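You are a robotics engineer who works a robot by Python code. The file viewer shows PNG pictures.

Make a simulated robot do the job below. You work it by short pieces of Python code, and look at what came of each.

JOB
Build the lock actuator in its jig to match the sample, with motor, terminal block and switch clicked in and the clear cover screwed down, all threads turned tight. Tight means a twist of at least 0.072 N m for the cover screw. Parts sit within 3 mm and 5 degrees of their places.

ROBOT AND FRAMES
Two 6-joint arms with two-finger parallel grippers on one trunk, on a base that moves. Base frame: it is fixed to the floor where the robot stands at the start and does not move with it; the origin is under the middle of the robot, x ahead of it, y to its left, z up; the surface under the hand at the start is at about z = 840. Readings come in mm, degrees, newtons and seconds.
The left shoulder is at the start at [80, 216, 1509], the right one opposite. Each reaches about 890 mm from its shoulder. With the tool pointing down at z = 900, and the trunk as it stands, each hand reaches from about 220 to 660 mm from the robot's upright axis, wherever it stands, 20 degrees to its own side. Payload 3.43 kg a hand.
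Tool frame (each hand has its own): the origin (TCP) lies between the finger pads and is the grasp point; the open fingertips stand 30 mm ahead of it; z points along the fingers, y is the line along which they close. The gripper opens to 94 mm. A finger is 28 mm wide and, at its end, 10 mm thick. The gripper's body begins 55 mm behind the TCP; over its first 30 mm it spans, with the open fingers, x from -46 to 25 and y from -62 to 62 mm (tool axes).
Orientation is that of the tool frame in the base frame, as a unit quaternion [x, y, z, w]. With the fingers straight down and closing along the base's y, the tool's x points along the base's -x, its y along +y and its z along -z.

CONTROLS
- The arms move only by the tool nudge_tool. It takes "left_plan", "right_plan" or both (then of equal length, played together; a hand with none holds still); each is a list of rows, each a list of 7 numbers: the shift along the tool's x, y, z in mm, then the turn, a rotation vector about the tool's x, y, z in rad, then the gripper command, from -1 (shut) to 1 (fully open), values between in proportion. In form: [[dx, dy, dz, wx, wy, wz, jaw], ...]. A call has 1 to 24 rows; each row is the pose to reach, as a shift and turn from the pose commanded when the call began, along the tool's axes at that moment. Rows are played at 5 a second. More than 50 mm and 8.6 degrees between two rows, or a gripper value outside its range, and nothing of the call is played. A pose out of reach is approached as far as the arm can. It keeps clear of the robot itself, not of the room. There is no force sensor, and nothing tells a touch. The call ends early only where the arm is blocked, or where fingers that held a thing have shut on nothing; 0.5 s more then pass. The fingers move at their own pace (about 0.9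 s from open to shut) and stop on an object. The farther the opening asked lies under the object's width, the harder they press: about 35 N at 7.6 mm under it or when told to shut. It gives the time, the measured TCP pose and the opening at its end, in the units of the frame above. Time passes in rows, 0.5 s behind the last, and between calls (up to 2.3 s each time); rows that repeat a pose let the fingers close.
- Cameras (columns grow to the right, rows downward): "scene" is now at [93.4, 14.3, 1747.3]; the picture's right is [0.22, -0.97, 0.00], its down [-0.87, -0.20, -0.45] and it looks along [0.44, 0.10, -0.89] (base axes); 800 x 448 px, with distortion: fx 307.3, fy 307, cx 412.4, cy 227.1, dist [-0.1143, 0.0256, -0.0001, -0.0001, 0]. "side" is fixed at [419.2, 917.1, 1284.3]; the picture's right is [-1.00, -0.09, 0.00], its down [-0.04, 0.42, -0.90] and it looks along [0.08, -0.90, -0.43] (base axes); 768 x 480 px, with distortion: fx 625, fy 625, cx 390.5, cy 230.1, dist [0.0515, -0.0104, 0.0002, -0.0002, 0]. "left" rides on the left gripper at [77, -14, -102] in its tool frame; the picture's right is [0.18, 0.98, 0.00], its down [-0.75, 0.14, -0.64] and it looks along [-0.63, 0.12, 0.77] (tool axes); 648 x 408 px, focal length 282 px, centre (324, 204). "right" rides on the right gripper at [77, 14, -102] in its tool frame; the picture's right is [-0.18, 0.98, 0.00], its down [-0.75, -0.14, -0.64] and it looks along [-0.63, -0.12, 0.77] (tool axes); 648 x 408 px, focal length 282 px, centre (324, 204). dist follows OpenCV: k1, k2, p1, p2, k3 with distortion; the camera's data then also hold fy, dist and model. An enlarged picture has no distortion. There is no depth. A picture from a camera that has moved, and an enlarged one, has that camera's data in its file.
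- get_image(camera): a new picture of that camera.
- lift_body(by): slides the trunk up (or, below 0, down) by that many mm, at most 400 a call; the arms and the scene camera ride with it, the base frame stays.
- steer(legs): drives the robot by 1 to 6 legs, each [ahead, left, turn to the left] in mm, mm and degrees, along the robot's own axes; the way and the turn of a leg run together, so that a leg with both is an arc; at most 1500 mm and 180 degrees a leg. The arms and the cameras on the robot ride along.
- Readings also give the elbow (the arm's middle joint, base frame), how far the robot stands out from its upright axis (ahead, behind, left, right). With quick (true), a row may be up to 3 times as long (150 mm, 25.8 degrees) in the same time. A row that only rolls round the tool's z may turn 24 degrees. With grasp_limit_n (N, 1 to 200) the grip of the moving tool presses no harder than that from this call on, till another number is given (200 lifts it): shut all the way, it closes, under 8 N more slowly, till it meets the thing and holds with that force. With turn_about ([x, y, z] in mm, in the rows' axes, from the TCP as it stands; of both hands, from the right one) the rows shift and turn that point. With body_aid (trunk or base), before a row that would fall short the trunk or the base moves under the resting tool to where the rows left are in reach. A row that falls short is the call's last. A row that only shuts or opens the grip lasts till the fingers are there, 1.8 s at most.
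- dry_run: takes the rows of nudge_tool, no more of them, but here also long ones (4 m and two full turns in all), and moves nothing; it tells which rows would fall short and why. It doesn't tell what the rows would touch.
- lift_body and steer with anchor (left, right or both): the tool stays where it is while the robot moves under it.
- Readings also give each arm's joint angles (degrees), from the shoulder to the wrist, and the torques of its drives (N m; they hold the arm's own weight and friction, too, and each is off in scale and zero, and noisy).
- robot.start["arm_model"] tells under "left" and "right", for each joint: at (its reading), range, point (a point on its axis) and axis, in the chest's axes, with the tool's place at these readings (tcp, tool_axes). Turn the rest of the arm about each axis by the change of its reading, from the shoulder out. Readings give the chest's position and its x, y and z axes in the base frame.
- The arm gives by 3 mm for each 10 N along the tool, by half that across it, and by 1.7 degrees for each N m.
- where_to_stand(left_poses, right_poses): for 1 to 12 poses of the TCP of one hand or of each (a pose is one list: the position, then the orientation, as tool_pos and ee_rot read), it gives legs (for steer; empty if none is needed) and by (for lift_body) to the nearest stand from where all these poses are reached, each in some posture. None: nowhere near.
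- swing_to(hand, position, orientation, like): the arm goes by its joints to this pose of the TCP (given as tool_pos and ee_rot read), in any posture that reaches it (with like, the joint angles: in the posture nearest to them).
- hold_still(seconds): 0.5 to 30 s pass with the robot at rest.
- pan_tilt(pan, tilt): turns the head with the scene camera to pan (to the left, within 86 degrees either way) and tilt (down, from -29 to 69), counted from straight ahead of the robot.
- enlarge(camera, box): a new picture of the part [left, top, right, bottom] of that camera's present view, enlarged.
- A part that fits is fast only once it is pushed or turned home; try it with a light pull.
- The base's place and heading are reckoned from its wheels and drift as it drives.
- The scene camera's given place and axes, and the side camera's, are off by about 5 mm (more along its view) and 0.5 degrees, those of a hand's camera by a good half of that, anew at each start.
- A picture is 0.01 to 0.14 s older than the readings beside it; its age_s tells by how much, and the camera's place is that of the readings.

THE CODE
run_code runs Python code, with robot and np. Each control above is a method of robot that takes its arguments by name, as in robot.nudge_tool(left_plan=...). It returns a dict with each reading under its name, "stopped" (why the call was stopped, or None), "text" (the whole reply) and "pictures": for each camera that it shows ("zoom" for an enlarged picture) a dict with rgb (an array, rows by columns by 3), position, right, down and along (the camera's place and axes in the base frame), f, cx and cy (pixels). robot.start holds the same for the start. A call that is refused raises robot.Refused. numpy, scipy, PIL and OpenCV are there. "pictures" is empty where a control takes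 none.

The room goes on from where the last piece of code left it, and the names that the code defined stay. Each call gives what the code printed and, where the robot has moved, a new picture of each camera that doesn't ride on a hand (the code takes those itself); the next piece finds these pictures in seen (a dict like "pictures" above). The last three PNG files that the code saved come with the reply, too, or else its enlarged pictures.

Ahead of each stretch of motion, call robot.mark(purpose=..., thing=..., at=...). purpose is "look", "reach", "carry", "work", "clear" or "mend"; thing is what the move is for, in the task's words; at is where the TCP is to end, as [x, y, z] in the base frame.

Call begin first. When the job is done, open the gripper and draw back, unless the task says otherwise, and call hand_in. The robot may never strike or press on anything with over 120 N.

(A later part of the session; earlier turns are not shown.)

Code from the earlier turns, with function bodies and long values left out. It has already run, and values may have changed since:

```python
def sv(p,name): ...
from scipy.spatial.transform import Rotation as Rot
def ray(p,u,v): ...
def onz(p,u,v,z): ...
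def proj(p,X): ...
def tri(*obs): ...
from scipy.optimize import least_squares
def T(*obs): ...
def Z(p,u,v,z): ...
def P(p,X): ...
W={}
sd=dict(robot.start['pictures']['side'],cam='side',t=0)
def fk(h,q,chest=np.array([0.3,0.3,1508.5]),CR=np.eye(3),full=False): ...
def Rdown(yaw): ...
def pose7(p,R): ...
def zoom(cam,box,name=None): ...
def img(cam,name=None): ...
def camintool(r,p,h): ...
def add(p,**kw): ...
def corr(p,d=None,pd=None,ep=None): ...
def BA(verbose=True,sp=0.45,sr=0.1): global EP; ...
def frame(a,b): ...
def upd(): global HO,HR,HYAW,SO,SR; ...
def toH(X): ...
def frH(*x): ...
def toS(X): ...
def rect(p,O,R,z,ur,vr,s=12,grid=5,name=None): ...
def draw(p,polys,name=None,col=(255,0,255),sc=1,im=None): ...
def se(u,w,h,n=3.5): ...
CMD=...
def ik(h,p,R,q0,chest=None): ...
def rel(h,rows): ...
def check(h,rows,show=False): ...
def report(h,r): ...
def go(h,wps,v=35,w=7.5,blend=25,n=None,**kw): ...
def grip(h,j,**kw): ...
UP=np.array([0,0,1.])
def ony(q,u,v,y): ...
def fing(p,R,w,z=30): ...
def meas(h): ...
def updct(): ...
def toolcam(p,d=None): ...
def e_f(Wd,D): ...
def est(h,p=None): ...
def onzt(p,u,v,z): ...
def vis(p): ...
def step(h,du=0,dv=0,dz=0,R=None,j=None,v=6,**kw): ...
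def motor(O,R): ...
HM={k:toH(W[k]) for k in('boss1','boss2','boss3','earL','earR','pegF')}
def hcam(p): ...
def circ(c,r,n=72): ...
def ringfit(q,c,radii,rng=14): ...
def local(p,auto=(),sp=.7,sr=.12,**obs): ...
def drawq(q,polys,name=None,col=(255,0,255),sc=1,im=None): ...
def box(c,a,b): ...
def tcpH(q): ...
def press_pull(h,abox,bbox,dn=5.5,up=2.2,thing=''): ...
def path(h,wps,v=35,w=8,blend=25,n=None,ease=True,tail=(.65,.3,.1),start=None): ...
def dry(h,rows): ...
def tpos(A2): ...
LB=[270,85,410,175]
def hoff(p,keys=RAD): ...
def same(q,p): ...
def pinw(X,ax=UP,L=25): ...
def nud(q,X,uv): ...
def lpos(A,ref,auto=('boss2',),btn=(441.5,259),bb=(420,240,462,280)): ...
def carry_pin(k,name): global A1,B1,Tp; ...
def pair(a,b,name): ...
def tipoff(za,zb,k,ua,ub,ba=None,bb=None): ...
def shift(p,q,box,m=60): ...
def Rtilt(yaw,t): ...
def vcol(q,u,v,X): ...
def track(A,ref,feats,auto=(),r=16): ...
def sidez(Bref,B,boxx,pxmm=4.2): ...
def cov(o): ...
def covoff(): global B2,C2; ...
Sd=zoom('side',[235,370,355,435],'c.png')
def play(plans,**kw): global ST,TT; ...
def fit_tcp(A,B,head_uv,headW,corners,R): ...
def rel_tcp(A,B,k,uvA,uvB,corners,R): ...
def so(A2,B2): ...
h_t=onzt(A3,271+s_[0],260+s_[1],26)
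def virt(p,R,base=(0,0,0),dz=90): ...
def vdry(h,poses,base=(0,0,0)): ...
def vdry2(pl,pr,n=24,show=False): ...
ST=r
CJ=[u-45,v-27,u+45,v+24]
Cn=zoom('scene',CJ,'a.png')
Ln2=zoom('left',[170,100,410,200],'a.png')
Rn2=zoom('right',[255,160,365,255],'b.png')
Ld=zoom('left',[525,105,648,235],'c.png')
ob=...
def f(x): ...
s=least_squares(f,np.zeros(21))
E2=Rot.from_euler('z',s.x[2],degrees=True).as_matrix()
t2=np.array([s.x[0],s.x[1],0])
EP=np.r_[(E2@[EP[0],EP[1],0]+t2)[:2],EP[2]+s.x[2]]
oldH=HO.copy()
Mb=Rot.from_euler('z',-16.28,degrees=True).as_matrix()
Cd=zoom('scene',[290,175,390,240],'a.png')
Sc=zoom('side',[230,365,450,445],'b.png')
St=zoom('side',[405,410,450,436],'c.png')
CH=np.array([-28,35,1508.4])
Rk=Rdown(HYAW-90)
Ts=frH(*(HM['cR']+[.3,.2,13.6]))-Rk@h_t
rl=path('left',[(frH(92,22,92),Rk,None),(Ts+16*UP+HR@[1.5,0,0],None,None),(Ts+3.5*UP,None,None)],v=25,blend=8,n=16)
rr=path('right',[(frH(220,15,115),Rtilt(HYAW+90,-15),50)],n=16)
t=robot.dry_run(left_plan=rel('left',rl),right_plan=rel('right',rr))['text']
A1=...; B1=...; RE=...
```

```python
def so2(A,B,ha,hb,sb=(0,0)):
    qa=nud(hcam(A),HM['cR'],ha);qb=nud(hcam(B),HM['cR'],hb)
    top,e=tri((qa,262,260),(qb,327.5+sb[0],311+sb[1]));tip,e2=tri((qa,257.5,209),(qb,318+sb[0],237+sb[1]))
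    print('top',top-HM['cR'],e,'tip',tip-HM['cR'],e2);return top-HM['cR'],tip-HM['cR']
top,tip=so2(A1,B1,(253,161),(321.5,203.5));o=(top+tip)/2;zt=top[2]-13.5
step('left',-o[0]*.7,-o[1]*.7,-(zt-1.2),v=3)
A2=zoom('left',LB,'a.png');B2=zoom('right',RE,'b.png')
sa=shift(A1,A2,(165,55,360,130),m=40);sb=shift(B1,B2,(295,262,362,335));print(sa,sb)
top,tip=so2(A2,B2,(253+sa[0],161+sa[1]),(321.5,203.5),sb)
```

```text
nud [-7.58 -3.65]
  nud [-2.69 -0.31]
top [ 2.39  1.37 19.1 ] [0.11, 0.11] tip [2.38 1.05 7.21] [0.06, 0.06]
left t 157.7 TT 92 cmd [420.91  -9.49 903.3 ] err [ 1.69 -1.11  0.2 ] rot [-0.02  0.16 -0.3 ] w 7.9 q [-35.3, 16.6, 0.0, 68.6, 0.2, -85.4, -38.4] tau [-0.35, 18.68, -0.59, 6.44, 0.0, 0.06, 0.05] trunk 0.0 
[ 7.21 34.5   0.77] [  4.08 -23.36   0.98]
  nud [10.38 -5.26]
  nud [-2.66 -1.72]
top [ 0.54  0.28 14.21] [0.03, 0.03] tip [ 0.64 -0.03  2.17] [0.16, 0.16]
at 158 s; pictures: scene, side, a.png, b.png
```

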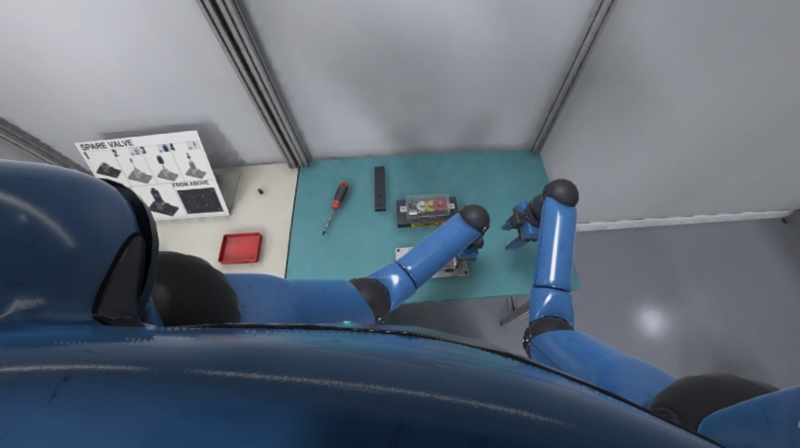

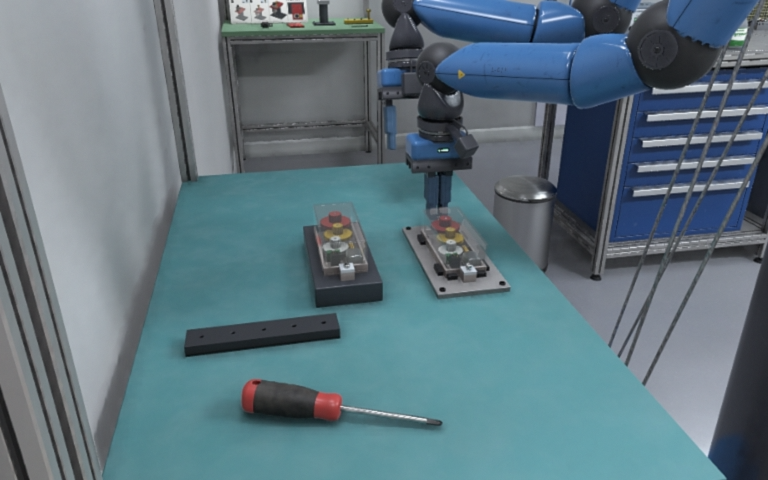

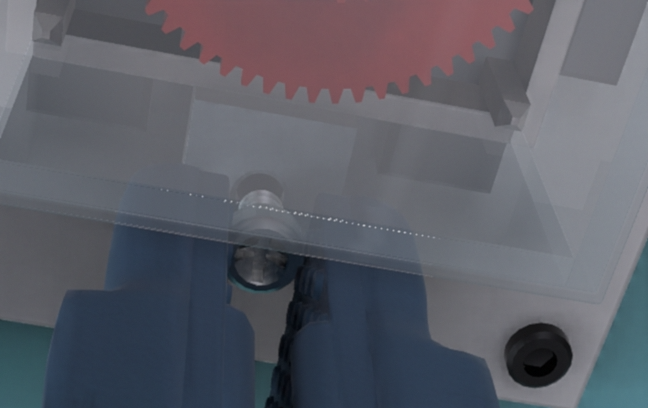

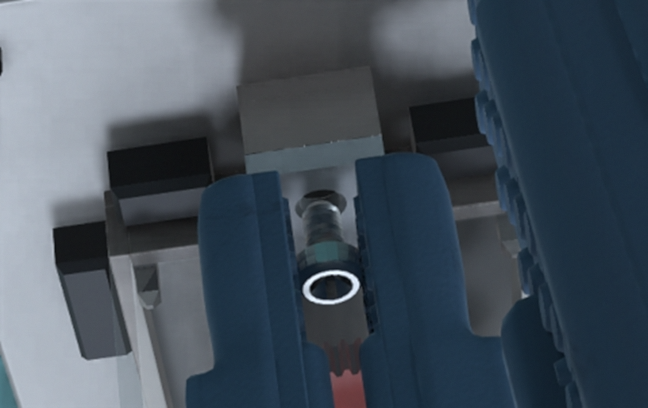

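```python
c=CMD['left'][0]+HR@[-.5,0,0]
play({'left':[(c-d*UP,Rk,0) for d in(.7,2.5,5,7,8)]})
A2=zoom('left',LB,'a.png');B2=zoom('right',RE,'b.png');sb=shift(B1,B2,(295,262,362,335));print(sb)
qb=nud(hcam(B2),HM['cR'],(321,204));print(vcol(qb,327.5+sb[0],311+sb[1],HM['cR'])-HM['cR'])
# screwdriver
tipW,e=T((Cd,290,413),(St,613,245));print('tip',tipW,e)
blk,e=T((Cd,302.5,382),(St,366,208));print('black',blk,e)
rootW,e=T((Cd,368.5,231),(Sc,386,252));print('root',rootW,e)
holeW,e=T((Cd,432.5,66),(Sc,91,162),(Ld,401,351));print('hole',holeW,e)
ax=(tipW-rootW)/np.linalg.norm(tipW-rootW);print(ax,np.linalg.norm(tipW-rootW))
# profile from the side camera
def prof(p,u,v):
    o,d=ray(corr(p),u,v);n=np.cross(d,ax);n/=np.linalg.norm(n);s_=np.linalg.solve(np.stack([ax,-d,n],1),o-rootW);return round(s_[0],1),round(s_[2],1)
print([prof(Sd,u,v) for u,v in[(42,200),(122,90),(170,95),(240,104),(310,115),(375,125),(440,140),(540,173),(590,181),(640,183),(680,205)]])
print([prof(Sd,u,v) for u,v in[(70,297),(118,306),(190,317),(260,327),(330,336),(400,341),(505,338),(560,346),(620,359),(665,335)]])
```

```text
left t 158.9 TT 93 cmd [420.76  -9.01 895.3 ] err [ 2.34 -1.09  2.1 ] rot [ 0.07  0.09 -0.3 ] w 7.9 q [-35.3, 16.9, 0.0, 67.1, 0.1, -84.1, -38.4] tau [-1.66, 15.08, -0.37, 4.41, 0.41, 0.21, 0.12] trunk 0.0 
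[ -2.33 -60.     0.96]
  nud [-0.29  0.68]
[0.   0.35 7.78]
tip [406.88 435.13 846.48] [0.34, 0.34]
black [423.1  434.52 847.85] [0.5, 0.5]
root [508.63 429.75 852.62] [0.56, 0.56]
hole [597.07 421.53 872.36] [0.72, 0.44, 0.78]
[-1.    0.05 -0.06] 102.07840212646492
[(np.float64(-103.5), np.float64(2.0)), (np.float64(-94.0), np.float64(-16.5)), (np.float64(-86.1), np.float64(-16.8)), (np.float64(-74.5), np.float64(-17.0)), (np.float64(-62.9), np.float64(-16.8)), (np.float64(-52.2), np.float64(-16.7)), (np.float64(-41.4), np.float64(-15.8)), (np.float64(-24.6), np.float64(-13.0)), (np.float64(-16.5), np.float64(-12.8)), (np.float64(-8.5), np.float64(-13.6)), (np.float64(-1.7), np.float64(-11.2))]
[(np.float64(-95.8), np.float64(16.0)), (np.float64(-87.9), np.float64(16.3)), (np.float64(-76.1), np.float64(16.3)), (np.float64(-64.7), np.float64(16.3)), (np.float64(-53.4), np.float64(16.1)), (np.float64(-42.2), np.float64(15.3)), (np.float64(-25.8), np.float64(12.5)), (np.float64(-17.0), np.float64(12.5)), (np.float64(-7.3), np.float64(13.1)), (np.float64(-0.9), np.float64(8.6))]
at 159 s; pictures: scene, side, a.png, b.png
```

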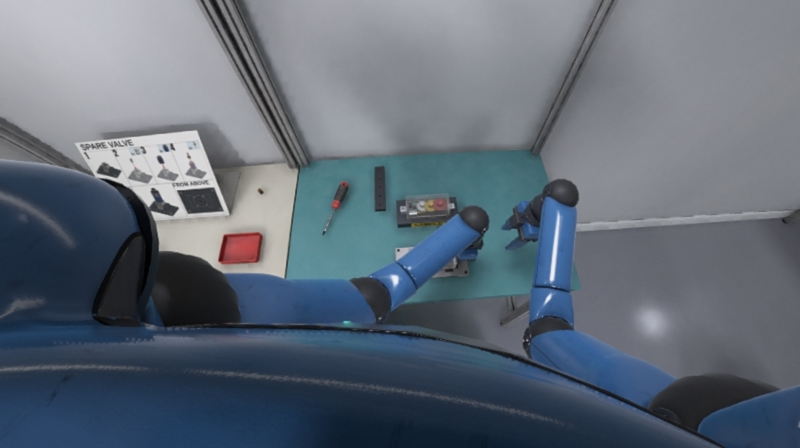

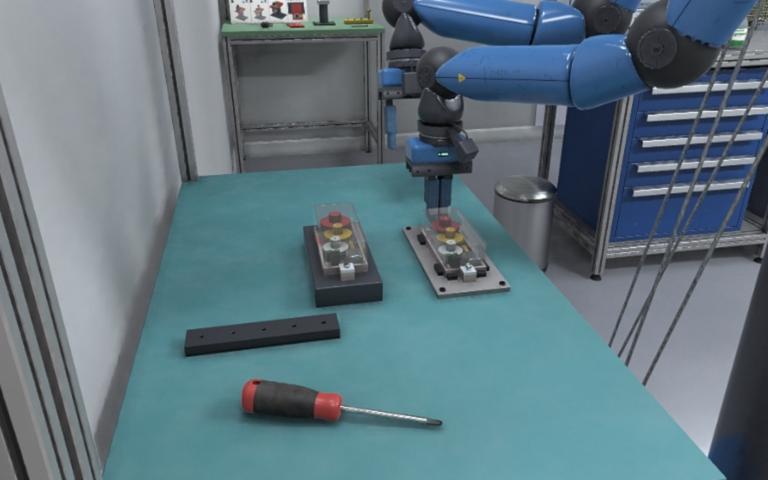

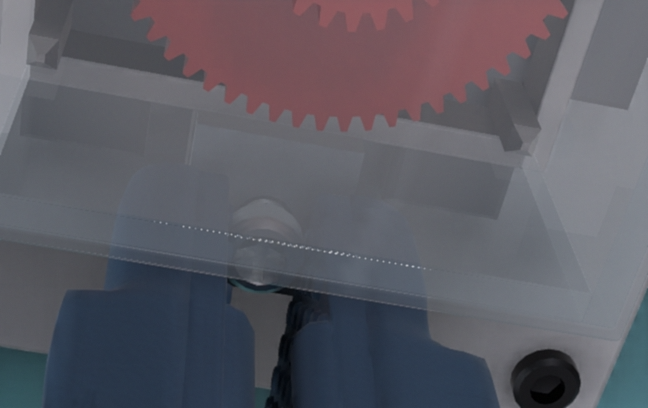

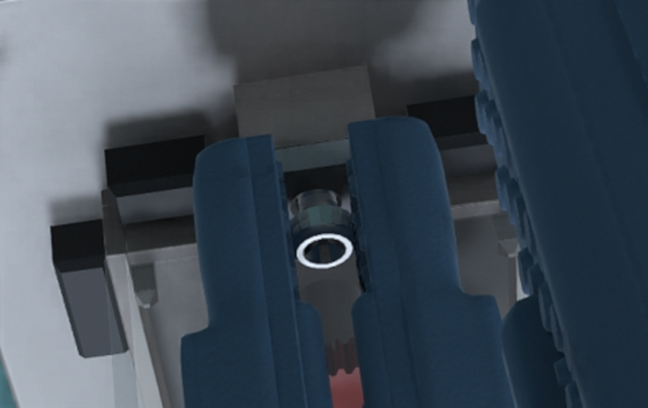

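```python
CMD['left'][0]=CMD['left'][0]+[1.2,-.6,.5];CMD['right'][0]=CMD['right'][0]+[1.5,0,1.5]
CMD['left'][1]=Rot.from_rotvec([0,0,-.25],degrees=True).as_matrix()@CMD['left'][1];CMD['right'][1]=Rot.from_rotvec([0,-.35,.3],degrees=True).as_matrix()@CMD['right'][1]
c=CMD['left'][0]+1.5*UP;R_=CMD['left'][1]
yD=np.cross(-UP,ax);yD/=np.linalg.norm(yD);RD=np.stack([ax,yD,np.cross(ax,yD)],1);print(RD)
GD=rootW-8*ax-RD@[0,0,21.5];print(GD)
rows=path('left',[(c+HR@[3,0,42],None,None),(frH(0,40,90),Rdown(-55),30),(GD+[-20,-60,60],RD,44),(GD+38*UP,None,None),(GD,None,None)],v=38,blend=9,start=(c,R_,15))
print(check('left',rows),len(rows))
if dry('left',rows):
    robot.mark(purpose='clear',thing='second cover screw',at=list(c))
    play({'left':[(c,R_,0),(c,R_,15)]})
    robot.mark(purpose='reach',thing='screwdriver',at=list(GD))
    play({'left':rows})
    pt,Rt=est('left');print(pt-CMD['left'][0],Rt.T@(rootW-pt),Rt.T@(tipW-pt))
    LD=[210,0,450,230];A2=zoom('left',LD,'a.png');Cn=zoom('scene',CJ,'c.png');B2=zoom('side',[230,345,450,445],'b.png')
```

```text
[[-1.    0.05  0.06]
 [ 0.05  1.   -0.  ]
 [-0.06 -0.   -1.  ]]
[515.31 429.39 874.57]
(np.float64(0.0), np.float64(19.1), array([ 21.4,  25.5,   0. ,  49.5,   1.5, -71.8, -25.1])) 17
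every row is in reach
left t 159.8 TT 94 cmd [421.96  -9.61 897.3 ] err [ 1.34 -0.49 -0.3 ] rot [ 0.05  0.25 -0.05] w 15.0 q [-35.3, 16.8, 0.0, 67.1, 0.1, -84.2, -38.4] tau [-0.17, 19.58, -0.42, 6.48, 0.07, 0.0, 0.02] trunk 0.0 
left t 163.6 TT 95 cmd [515.31 429.39 874.57] err [-1.31  0.71 -1.57] rot [0.09 0.12 0.28] w 42.1 q [21.5, 24.9, 0.0, 50.4, 1.4, -72.3, -25.0] tau [-0.36, 21.45, -0.51, 6.34, 0.04, 0.09, 0.08] trunk 0.0 
[-1.22  0.52 -0.64] [ 6.66 -0.43 20.95] [108.74  -0.08  21.22]
at 164 s; pictures: scene, side, a.png, c.png, b.png
```

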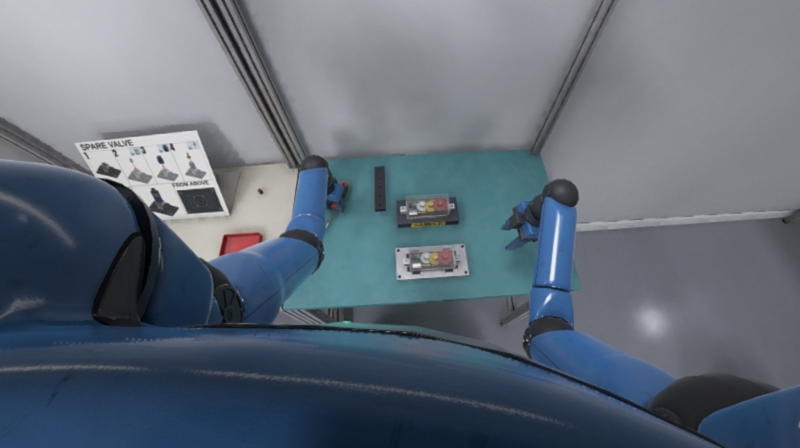

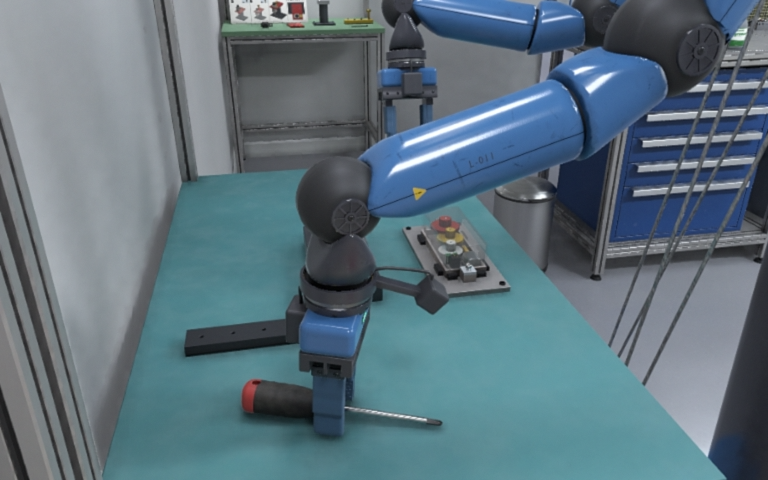

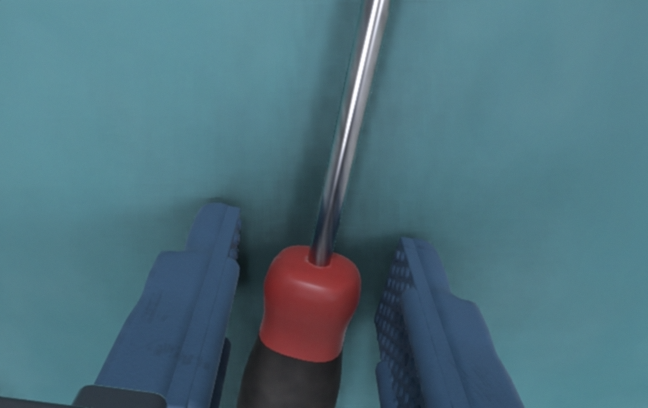

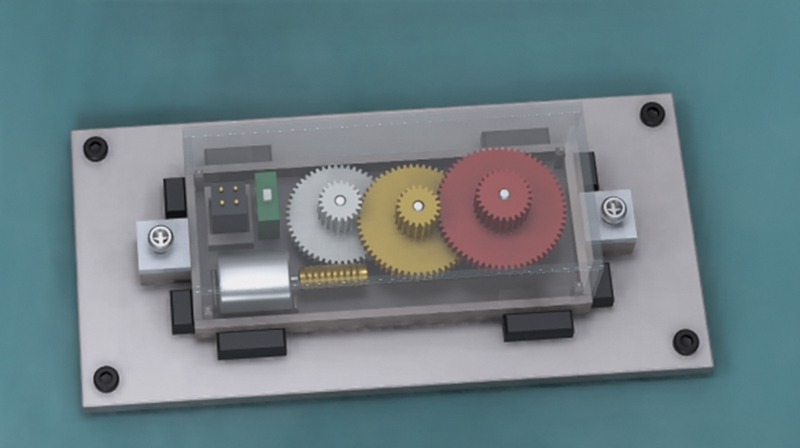

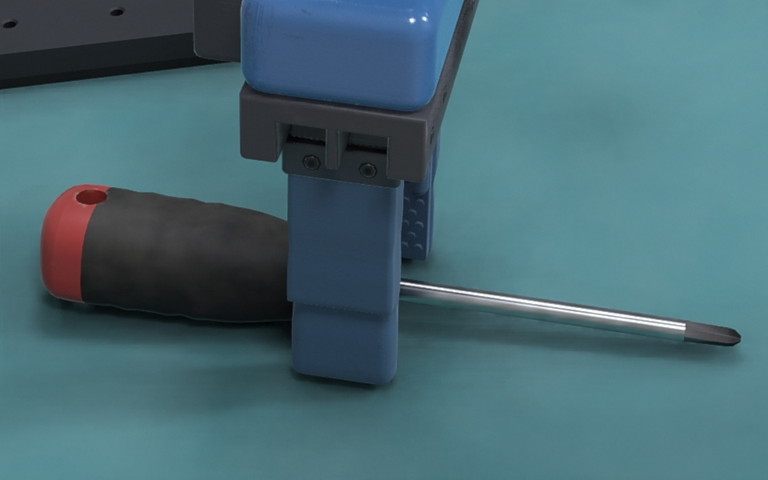

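```python
RL=Rtilt(-80,-45);PL=np.array([410,195,1035.]);axh=RL[:,0]
RR=np.stack([np.cross(RL[:,2],axh),RL[:,2],axh],1);PR=PL+RL@[-51.8,0,21]
c=CMD['left'][0]
rl=path('left',[(c+35*UP,None,None),([470,340,975],Rtilt(-40,-18),None),(PL,RL,None)],v=34,blend=14,n=20,start=(c,RD,0))
rr=path('right',[(PR-axh*90,RR,50)],n=20)
print(check('left',rl),check('right',rr))
t=robot.dry_run(left_plan=rel('left',rl),right_plan=rel('right',rr))['text'];print(t)
grip('left',0);GDact=est('left')
if t.startswith('every') and 20<ST['left_width']<34:
    A3=zoom('left',LD)
    robot.mark(purpose='carry',thing='screwdriver',at=list(PL))
    play({'left':rl,'right':rr})
    A4=zoom('left',LD);print(shift(A3,A4,(270,230,360,330)),shift(A3,A4,(340,5,400,80)))
    img('left','a.png');img('right','b.png')
    for h in CMD: print(h,est(h)[0]-CMD[h][0])
```

```text
(np.float64(0.0), np.float64(12.7), array([  14.4,   -1.5,    0. ,  104.4,   46.2, -102.3,  -84. ])) (np.float64(0.0), np.float64(11.8), array([ -16.3,   12.9,    0. ,  102.3,   46.2, -103.2, -157.4]))
every row is in reach
left t 164.6 TT 96 cmd [515.31 429.39 874.57] err [-1.11  0.51 -1.17] rot [0.09 0.01 0.05] w 26.3 q [21.5, 24.8, 0.0, 50.6, 1.4, -72.3, -25.0] tau [-0.29, 19.5, -0.31, 5.51, 0.06, -0.2, 0.04] trunk 0.0 
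left t 168.9 TT 97 cmd [ 410.  195. 1035.] err [1.4 0.1 0.2] rot [-0.02  0.44  0.18] w 26.3 q [14.5, -1.7, 0.0, 104.5, 46.1, -102.4, -83.7] tau [-0.13, 10.88, -0.35, 6.63, 0.92, 0.16, 0.08] trunk 0.0 
right t 168.9 TT 97 cmd [ 429.99   81.63 1120.42] err [ 1.21 -0.43  1.88] rot [ 0.12 -0.28 -0.31] w 51.4 q [-16.3, 12.6, 0.0, 102.9, 46.1, -103.0, -157.1] tau [-0.14, 12.68, 0.64, 5.6, 0.71, 0.45, 0.16] trunk 0.0 
[ 0.71 48.69  0.67] [ 3.14 -3.76  0.77]
left [ 1.44 -0.54 -0.54]
right [ 0.63 -0.19  1.65]
at 169 s; pictures: scene, side, a.png, b.png
```

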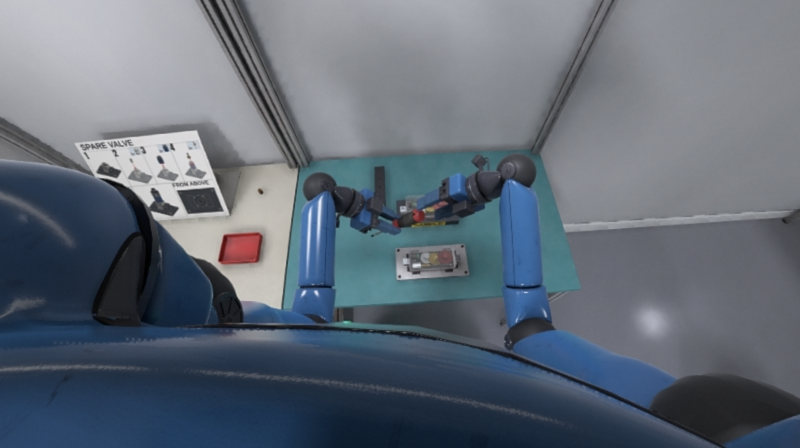

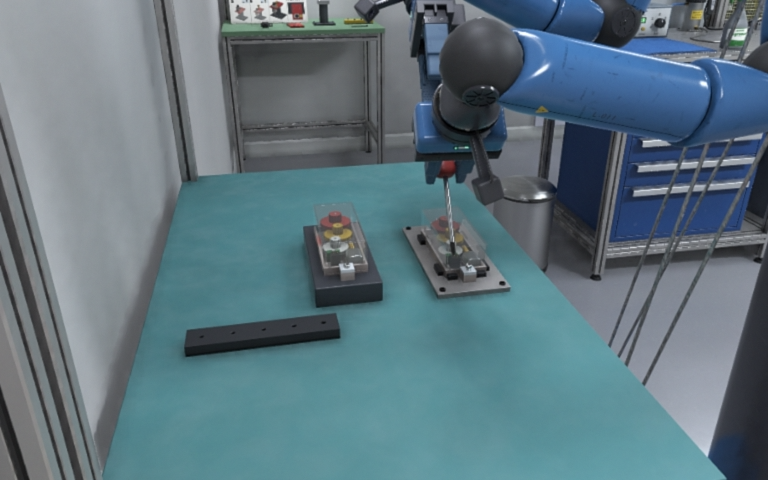

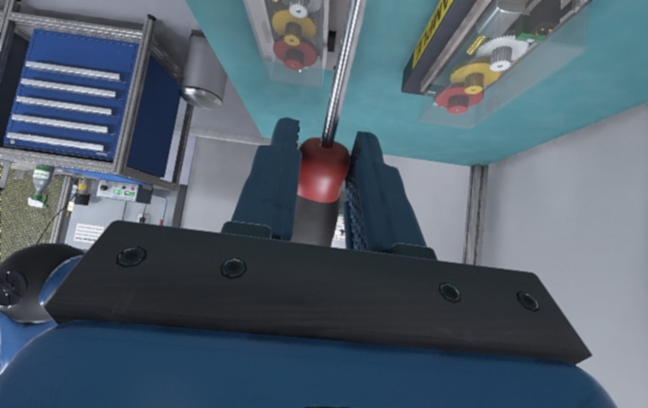

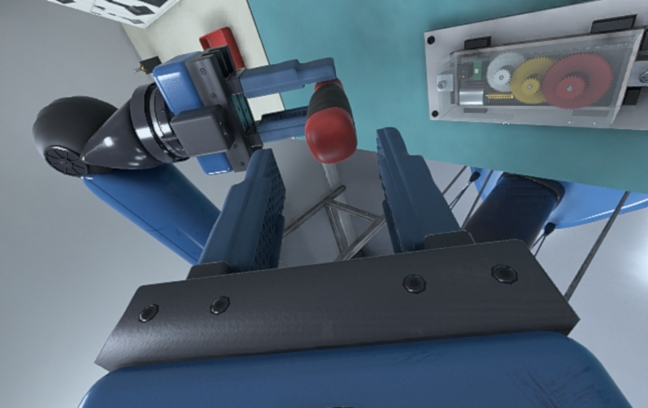

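```python
PROF=[(-103.5,3),(-101,11),(-97,15),(-94,16.3),(-52,16.4),(-42,15.5),(-25,12.8),(-17,12.6),(-8,13.4),(-2,11),(0,3),(86,3),(98,2.8),(102,.7)]
def drv(p,root,ax):
    o=corr(p)['position'];out=[[],[]]
    for s_,r_ in PROF:
        X=root+s_*ax;n=np.cross(X-o,ax);n/=np.linalg.norm(n)
        out[0].append(X+r_*n);out[1].append(X-r_*n)
    return [np.array(out[0]+out[1][::-1]+out[0][:1])]
pl,Rl_=est('left');pr,Rr_=est('right')
root=pl+Rl_@[6.7,0,21];axx=Rl_[:,0]
print('in right tool: root',Rr_.T@(root-pr),'ax',Rr_.T@axx)
Ra=zoom('right',[265,40,400,175]);Ca=zoom('scene',[365,195,450,245]);Sa=zoom('side',[400,150,500,265])
draw(Ra,drv(Ra,root,axx),'a.png',sc=1.6);draw(Ca,drv(Ca,root,axx)+fing(pr,Rr_,53.2)+fing(pl,Rl_,28),'b.png',sc=1.6);draw(Sa,drv(Sa,root,axx),'c.png',sc=1.6);
```

```text
in right tool: root [ -0.4    2.02 149.74] ax [-0.01 -0.    1.  ]
at 169 s; pictures: a.png, b.png, c.png
```

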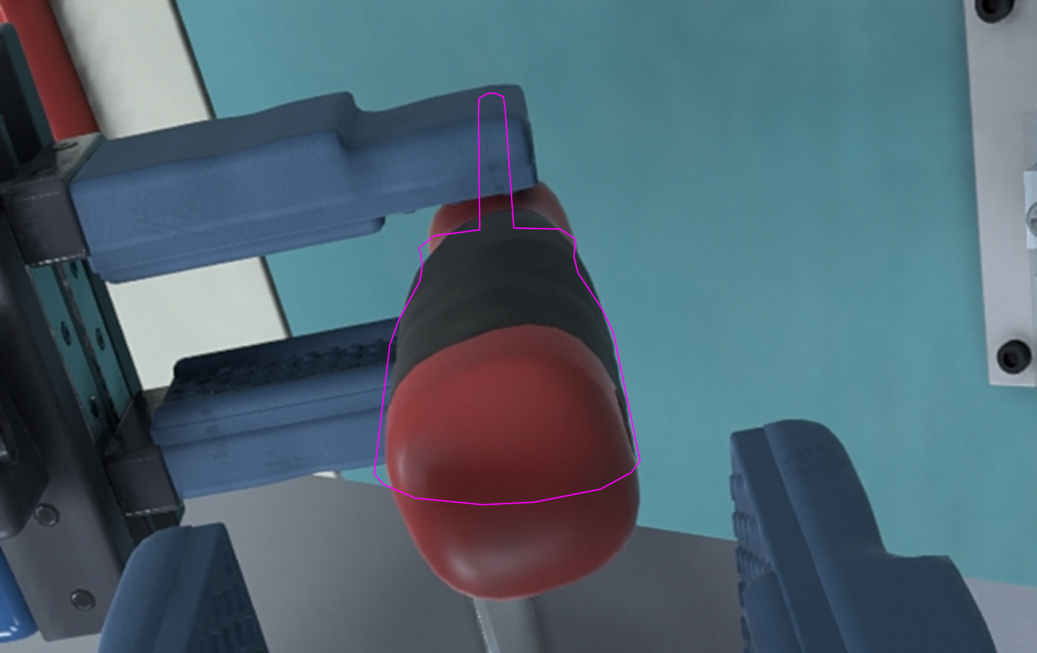

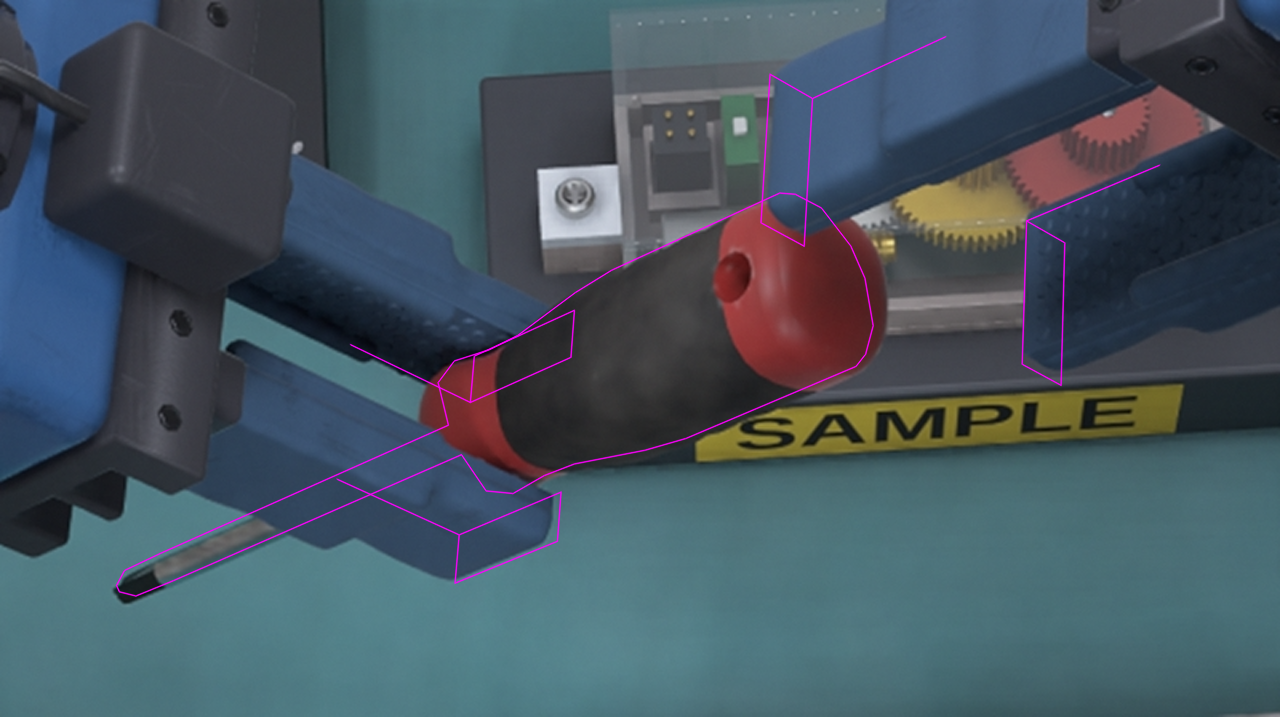

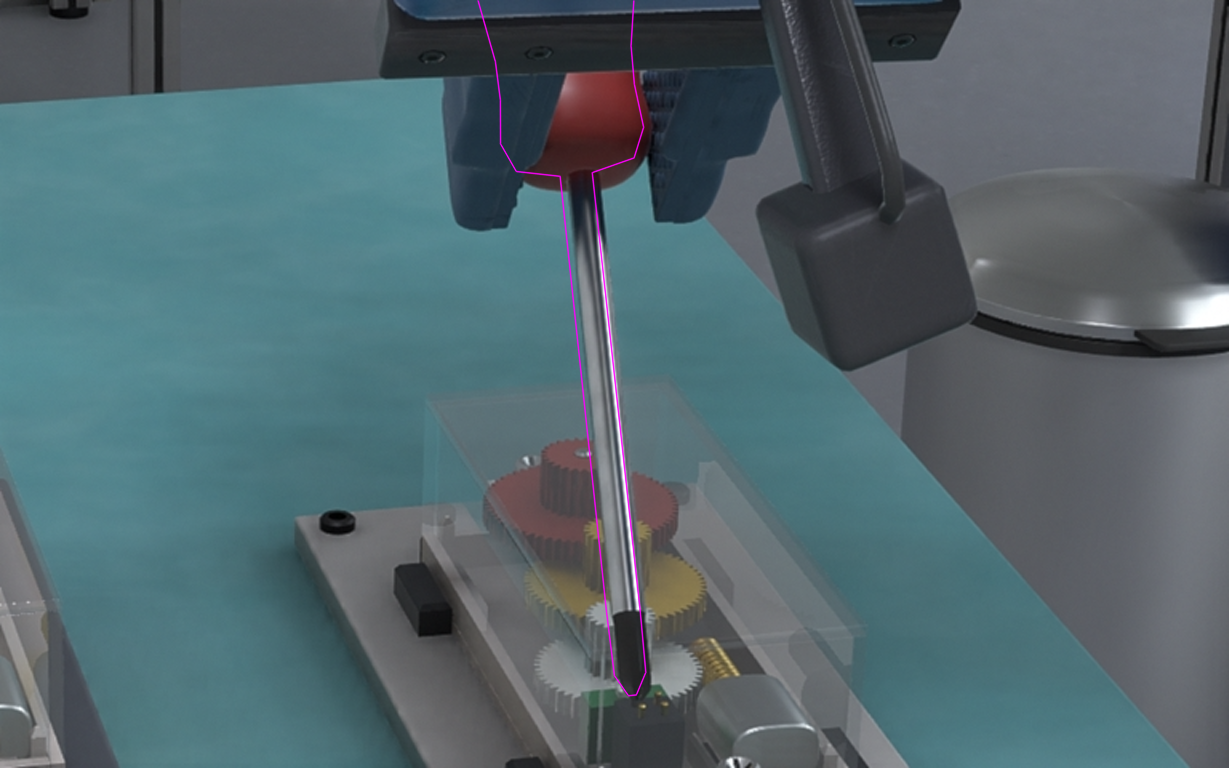

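```python
CMD['right'][0]=CMD['right'][0]+[.5,0,1.2];CMD['right'][1]=Rot.from_rotvec([.1,-.2,-.15],degrees=True).as_matrix()@CMD['right'][1]
RR=np.stack([np.cross(Rl_[:,2],axx),Rl_[:,2],axx],1);PR=root+[-.5,0,0]-58.5*axx
rows=path('right',[(PR-70*axx,RR,48),(PR,None,44)],v=18,blend=0)
if dry('right',rows):
    robot.mark(purpose='reach',thing='screwdriver',at=list(PR))
    play({'right':rows})
    pl,Rl_=est('left');pr,Rr_=est('right');root=pl+Rl_@[6.7,0,21];axx=Rl_[:,0]
    print('in right tool: root',Rr_.T@(root-pr),'ax deg',np.degrees(Rr_.T@axx))
    Ra=zoom('right',[265,70,400,205]);Ca=zoom('scene',[365,195,450,245]);La=zoom('left',[260,110,400,260])
    rt=pr+Rr_@[0,0,58.5]
    draw(Ra,drv(Ra,rt,Rr_[:,2]),'a.png',sc=1.6);draw(Ca,drv(Ca,rt,Rr_[:,2])+fing(pr,Rr_,45.8),'b.png',sc=1.6);draw(La,drv(La,root,axx)+fing(pr,Rr_,45.8),'c.png',sc=1.6);
```

```text
every row is in reach
right t 170.8 TT 98 cmd [ 420.21  143.77 1056.12] err [ 1.39 -0.17  0.58] rot [ 0.02 -0.14 -0.03] w 45.5 q [-24.6, 12.7, 0.0, 90.8, 43.3, -89.6, -160.1] tau [-0.2, 13.29, 1.2, 6.88, 0.79, 0.49, 0.14] trunk 0.0 
in right tool: root [-0.91  0.13 59.25] ax deg [-0.23 -0.05 57.3 ]
at 171 s; pictures: scene, side, a.png, b.png, c.png
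```

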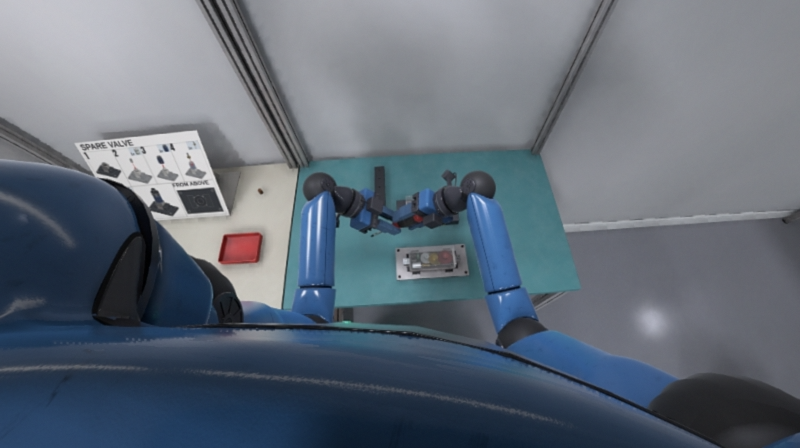

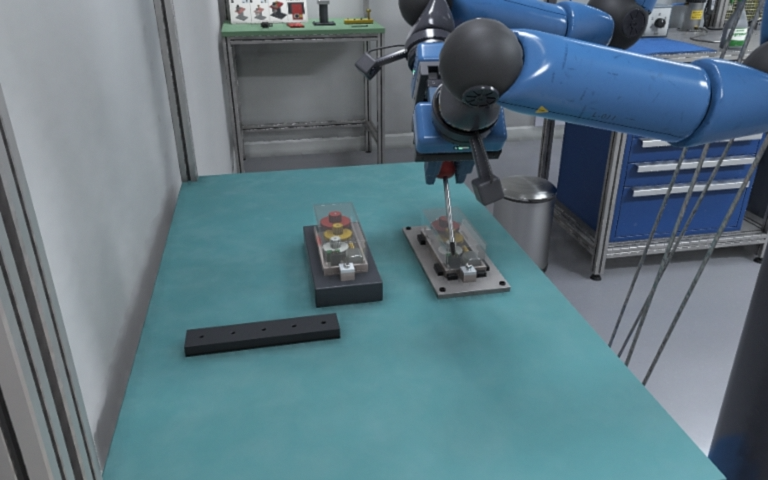

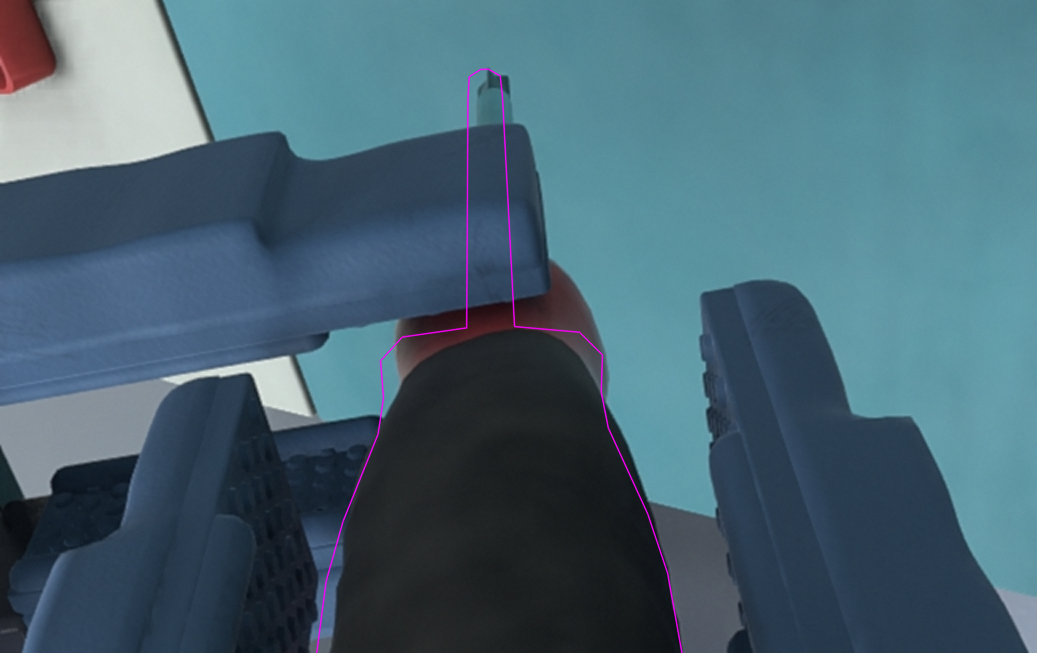

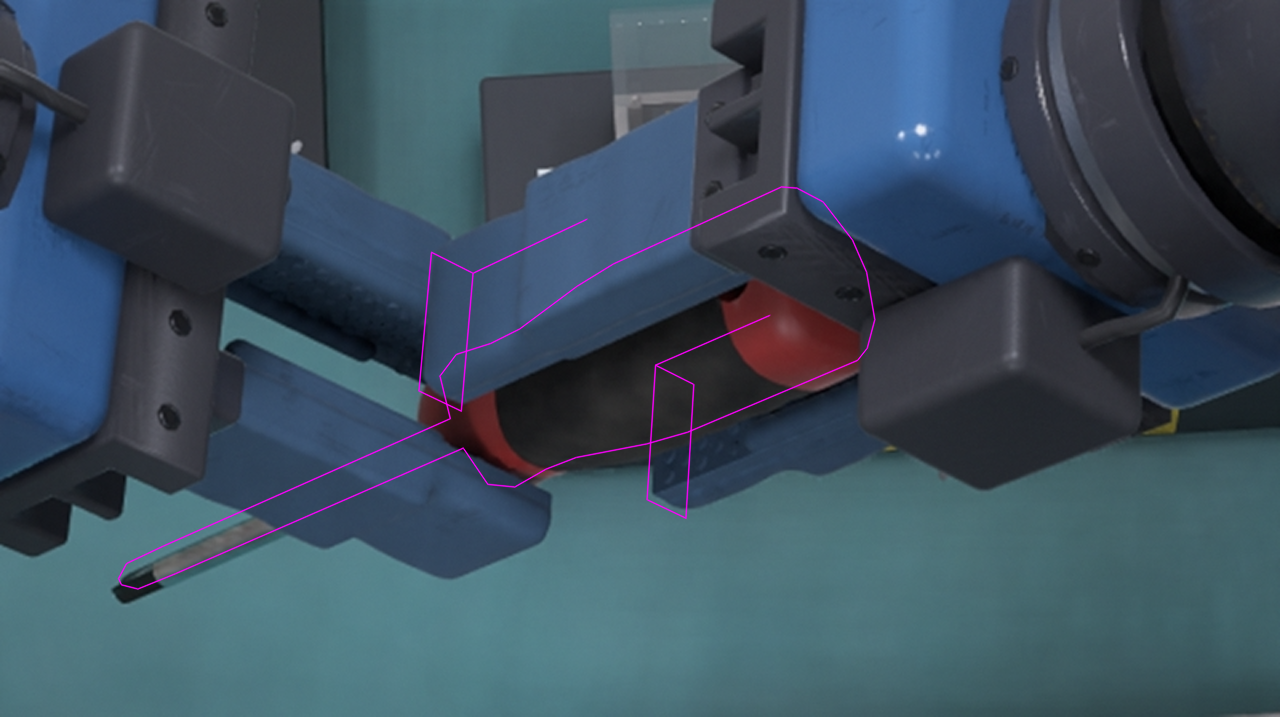

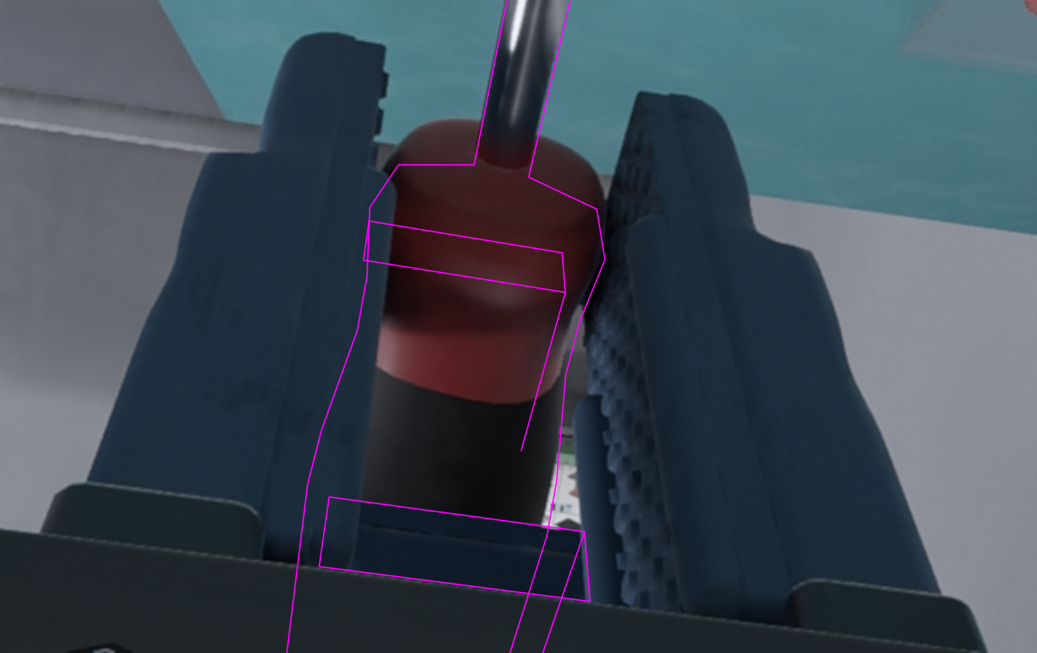

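```python
p_,R_=CMD['right'];go('right',[(p_+R_@[-1.5,.9,0],R_@Rot.from_rotvec([-.1,-.2,0],degrees=True).as_matrix(),41)],v=3,blend=0)
RT=[290,62,350,100]
def tipview(name):
    p=zoom('right',RT);t=toolcam(p)
    return p,drawq(t,[circ([0,0,144.5],3),circ([0,0,156.5],2.8),np.array([0,0,160.5])],name)
p,im=tipview(None);pair(im,p['rgb'],'a.png')
pr,Rr_=est('right');Ca=zoom('scene',[365,195,450,245]);draw(Ca,drv(Ca,pr+Rr_@[0,0,58.5],Rr_[:,2])+fing(pr,Rr_,43),'b.png',sc=1.6);print(Rr_.T@(root-pr),np.degrees(Rr_.T@axx))
```

```text
right t 171.5 TT 99 cmd [ 418.84  142.88 1055.5 ] err [ 1.86 -0.58  1.  ] rot [-0.    0.19 -0.1 ] w 41.5 q [-24.5, 12.6, 0.0, 90.9, 43.4, -90.0, -159.9] tau [-0.82, 12.98, 0.71, 5.7, 0.78, 0.44, 0.19] trunk 0.0 
[ 1.19 -0.64 59.75] [ 0.15 -0.09 57.3 ]
at 172 s; pictures: scene, side, a.png, b.png
```

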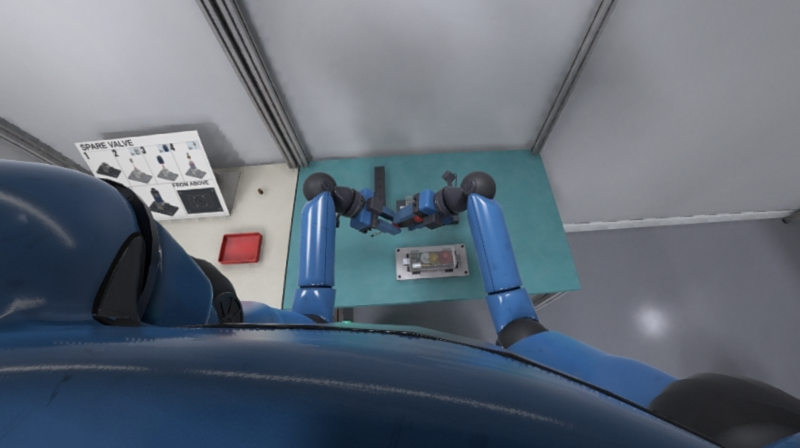

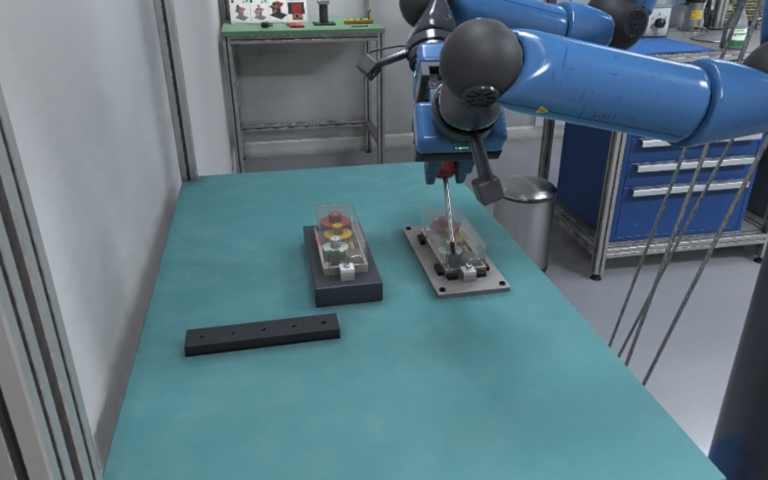

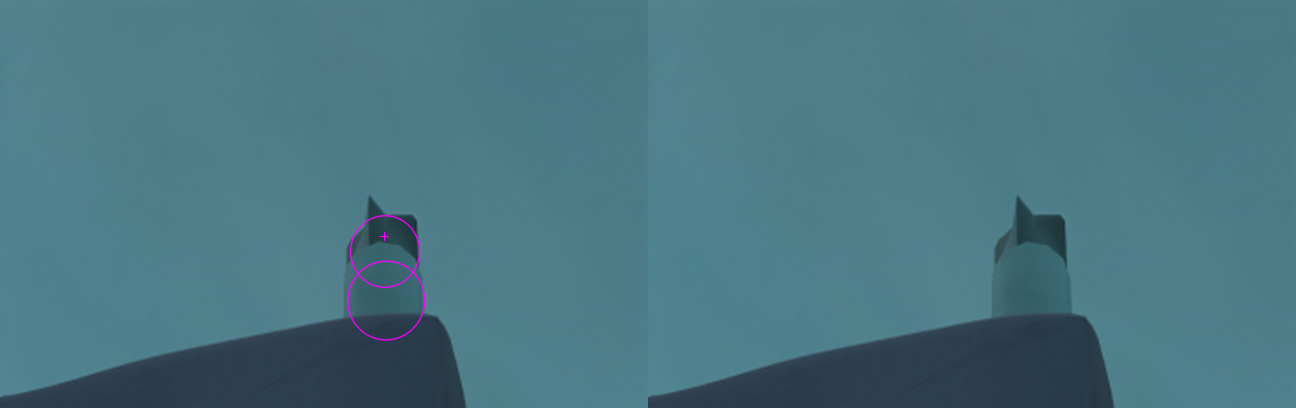

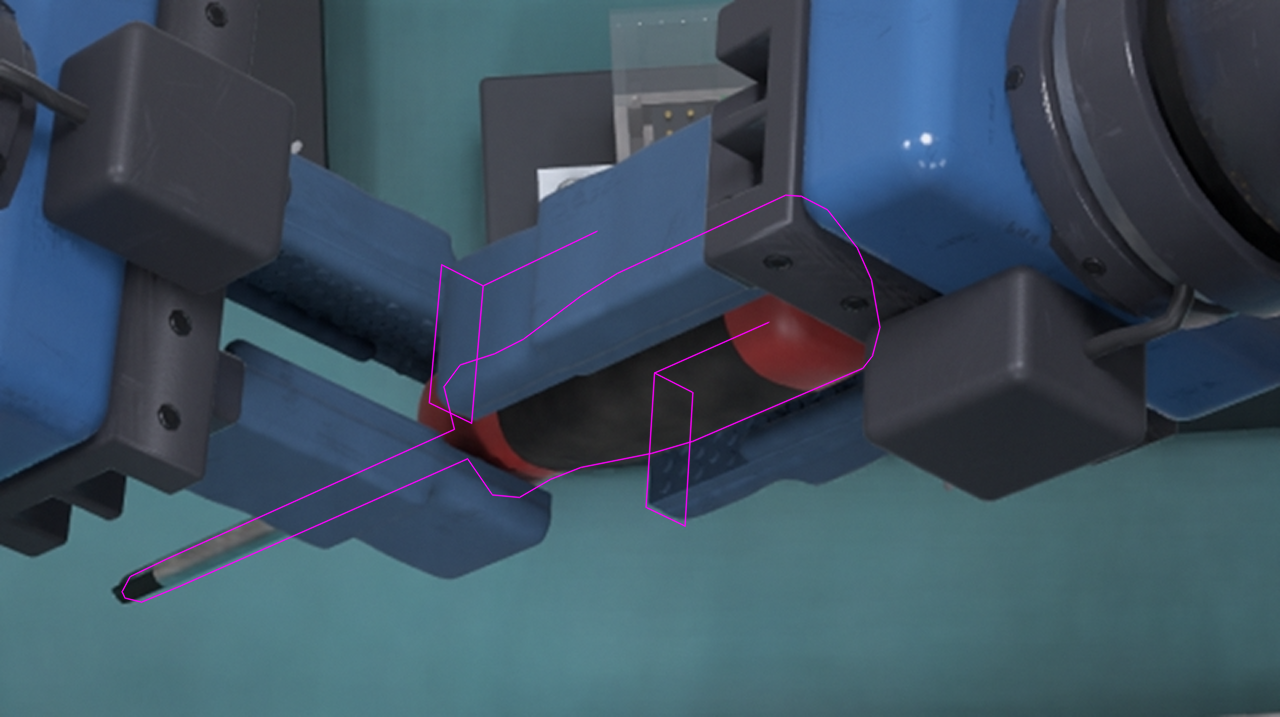

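```python
p_,R_=CMD['right'];c=p_+R_@[.5,0,.5]
play({'right':[(c,R_,41),(c,R_,0)]})
if 26<ST['right_width']<36:
    HAND={h:[CMD[h][0].copy(),CMD[h][1].copy()] for h in CMD};HANDact={h:est(h) for h in CMD}
    PK=np.array([520,335,1045.])
    robot.mark(purpose='clear',thing='screwdriver',at=list(PK))
    rows=[(PL,RL,42)]+path('left',[(PL-45*RL[:,2],None,None),(PK,None,None)],v=28,blend=12,start=(PL,RL,42))
    print(check('left',rows))
    if dry('left',rows): play({'left':rows})
    p,im=tipview(None);pair(im,p['rgb'],'a.png');TV=p
    pr,Rr_=est('right');X=pr+Rr_@[0,0,155];u,v=P(sd,X);Sa=zoom('side',[u-24,v-15,u+24,v+15]);u,v=P(img('scene'),X);Ca=zoom('scene',[u-20,v-12,u+20,v+12])
    l0=img('left');u,v=P(l0,X);print(u,v)
    pair(Sa['rgb'],Ca['rgb'],'b.png')
    if 40<u<608 and 25<v<383: La=zoom('left',[u-40,v-25,u+40,v+25],'c.png')
```

```text
right t 172.6 TT 100 cmd [ 419.27  143.32 1055.14] err [0.63 0.38 0.66] rot [ 0.14 -0.14  0.12] w 30.2 q [-24.5, 12.6, 0.0, 90.8, 43.4, -89.8, -160.3] tau [-0.2, 13.41, 1.22, 5.65, 0.68, 0.63, 0.4] trunk 0.0 
(np.float64(0.0), np.float64(4.9), array([  26.8,   23.6,    0. ,   72.8,   44.8, -106.6,  -97.6]))
every row is in reach
left t 175.5 TT 101 cmd [ 520.  335. 1045.] err [ 1.5  1.8 -0.9] rot [ 0.09  0.1  -0.03] w 42.0 q [26.9, 23.5, 0.0, 73.0, 44.7, -106.7, -97.6] tau [-0.27, 21.01, -0.3, 6.69, 0.69, 0.01, 0.11] trunk 0.0 
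114.94511724810499 8.857281958394111
at 176 s; pictures: scene, side, a.png, b.png
```

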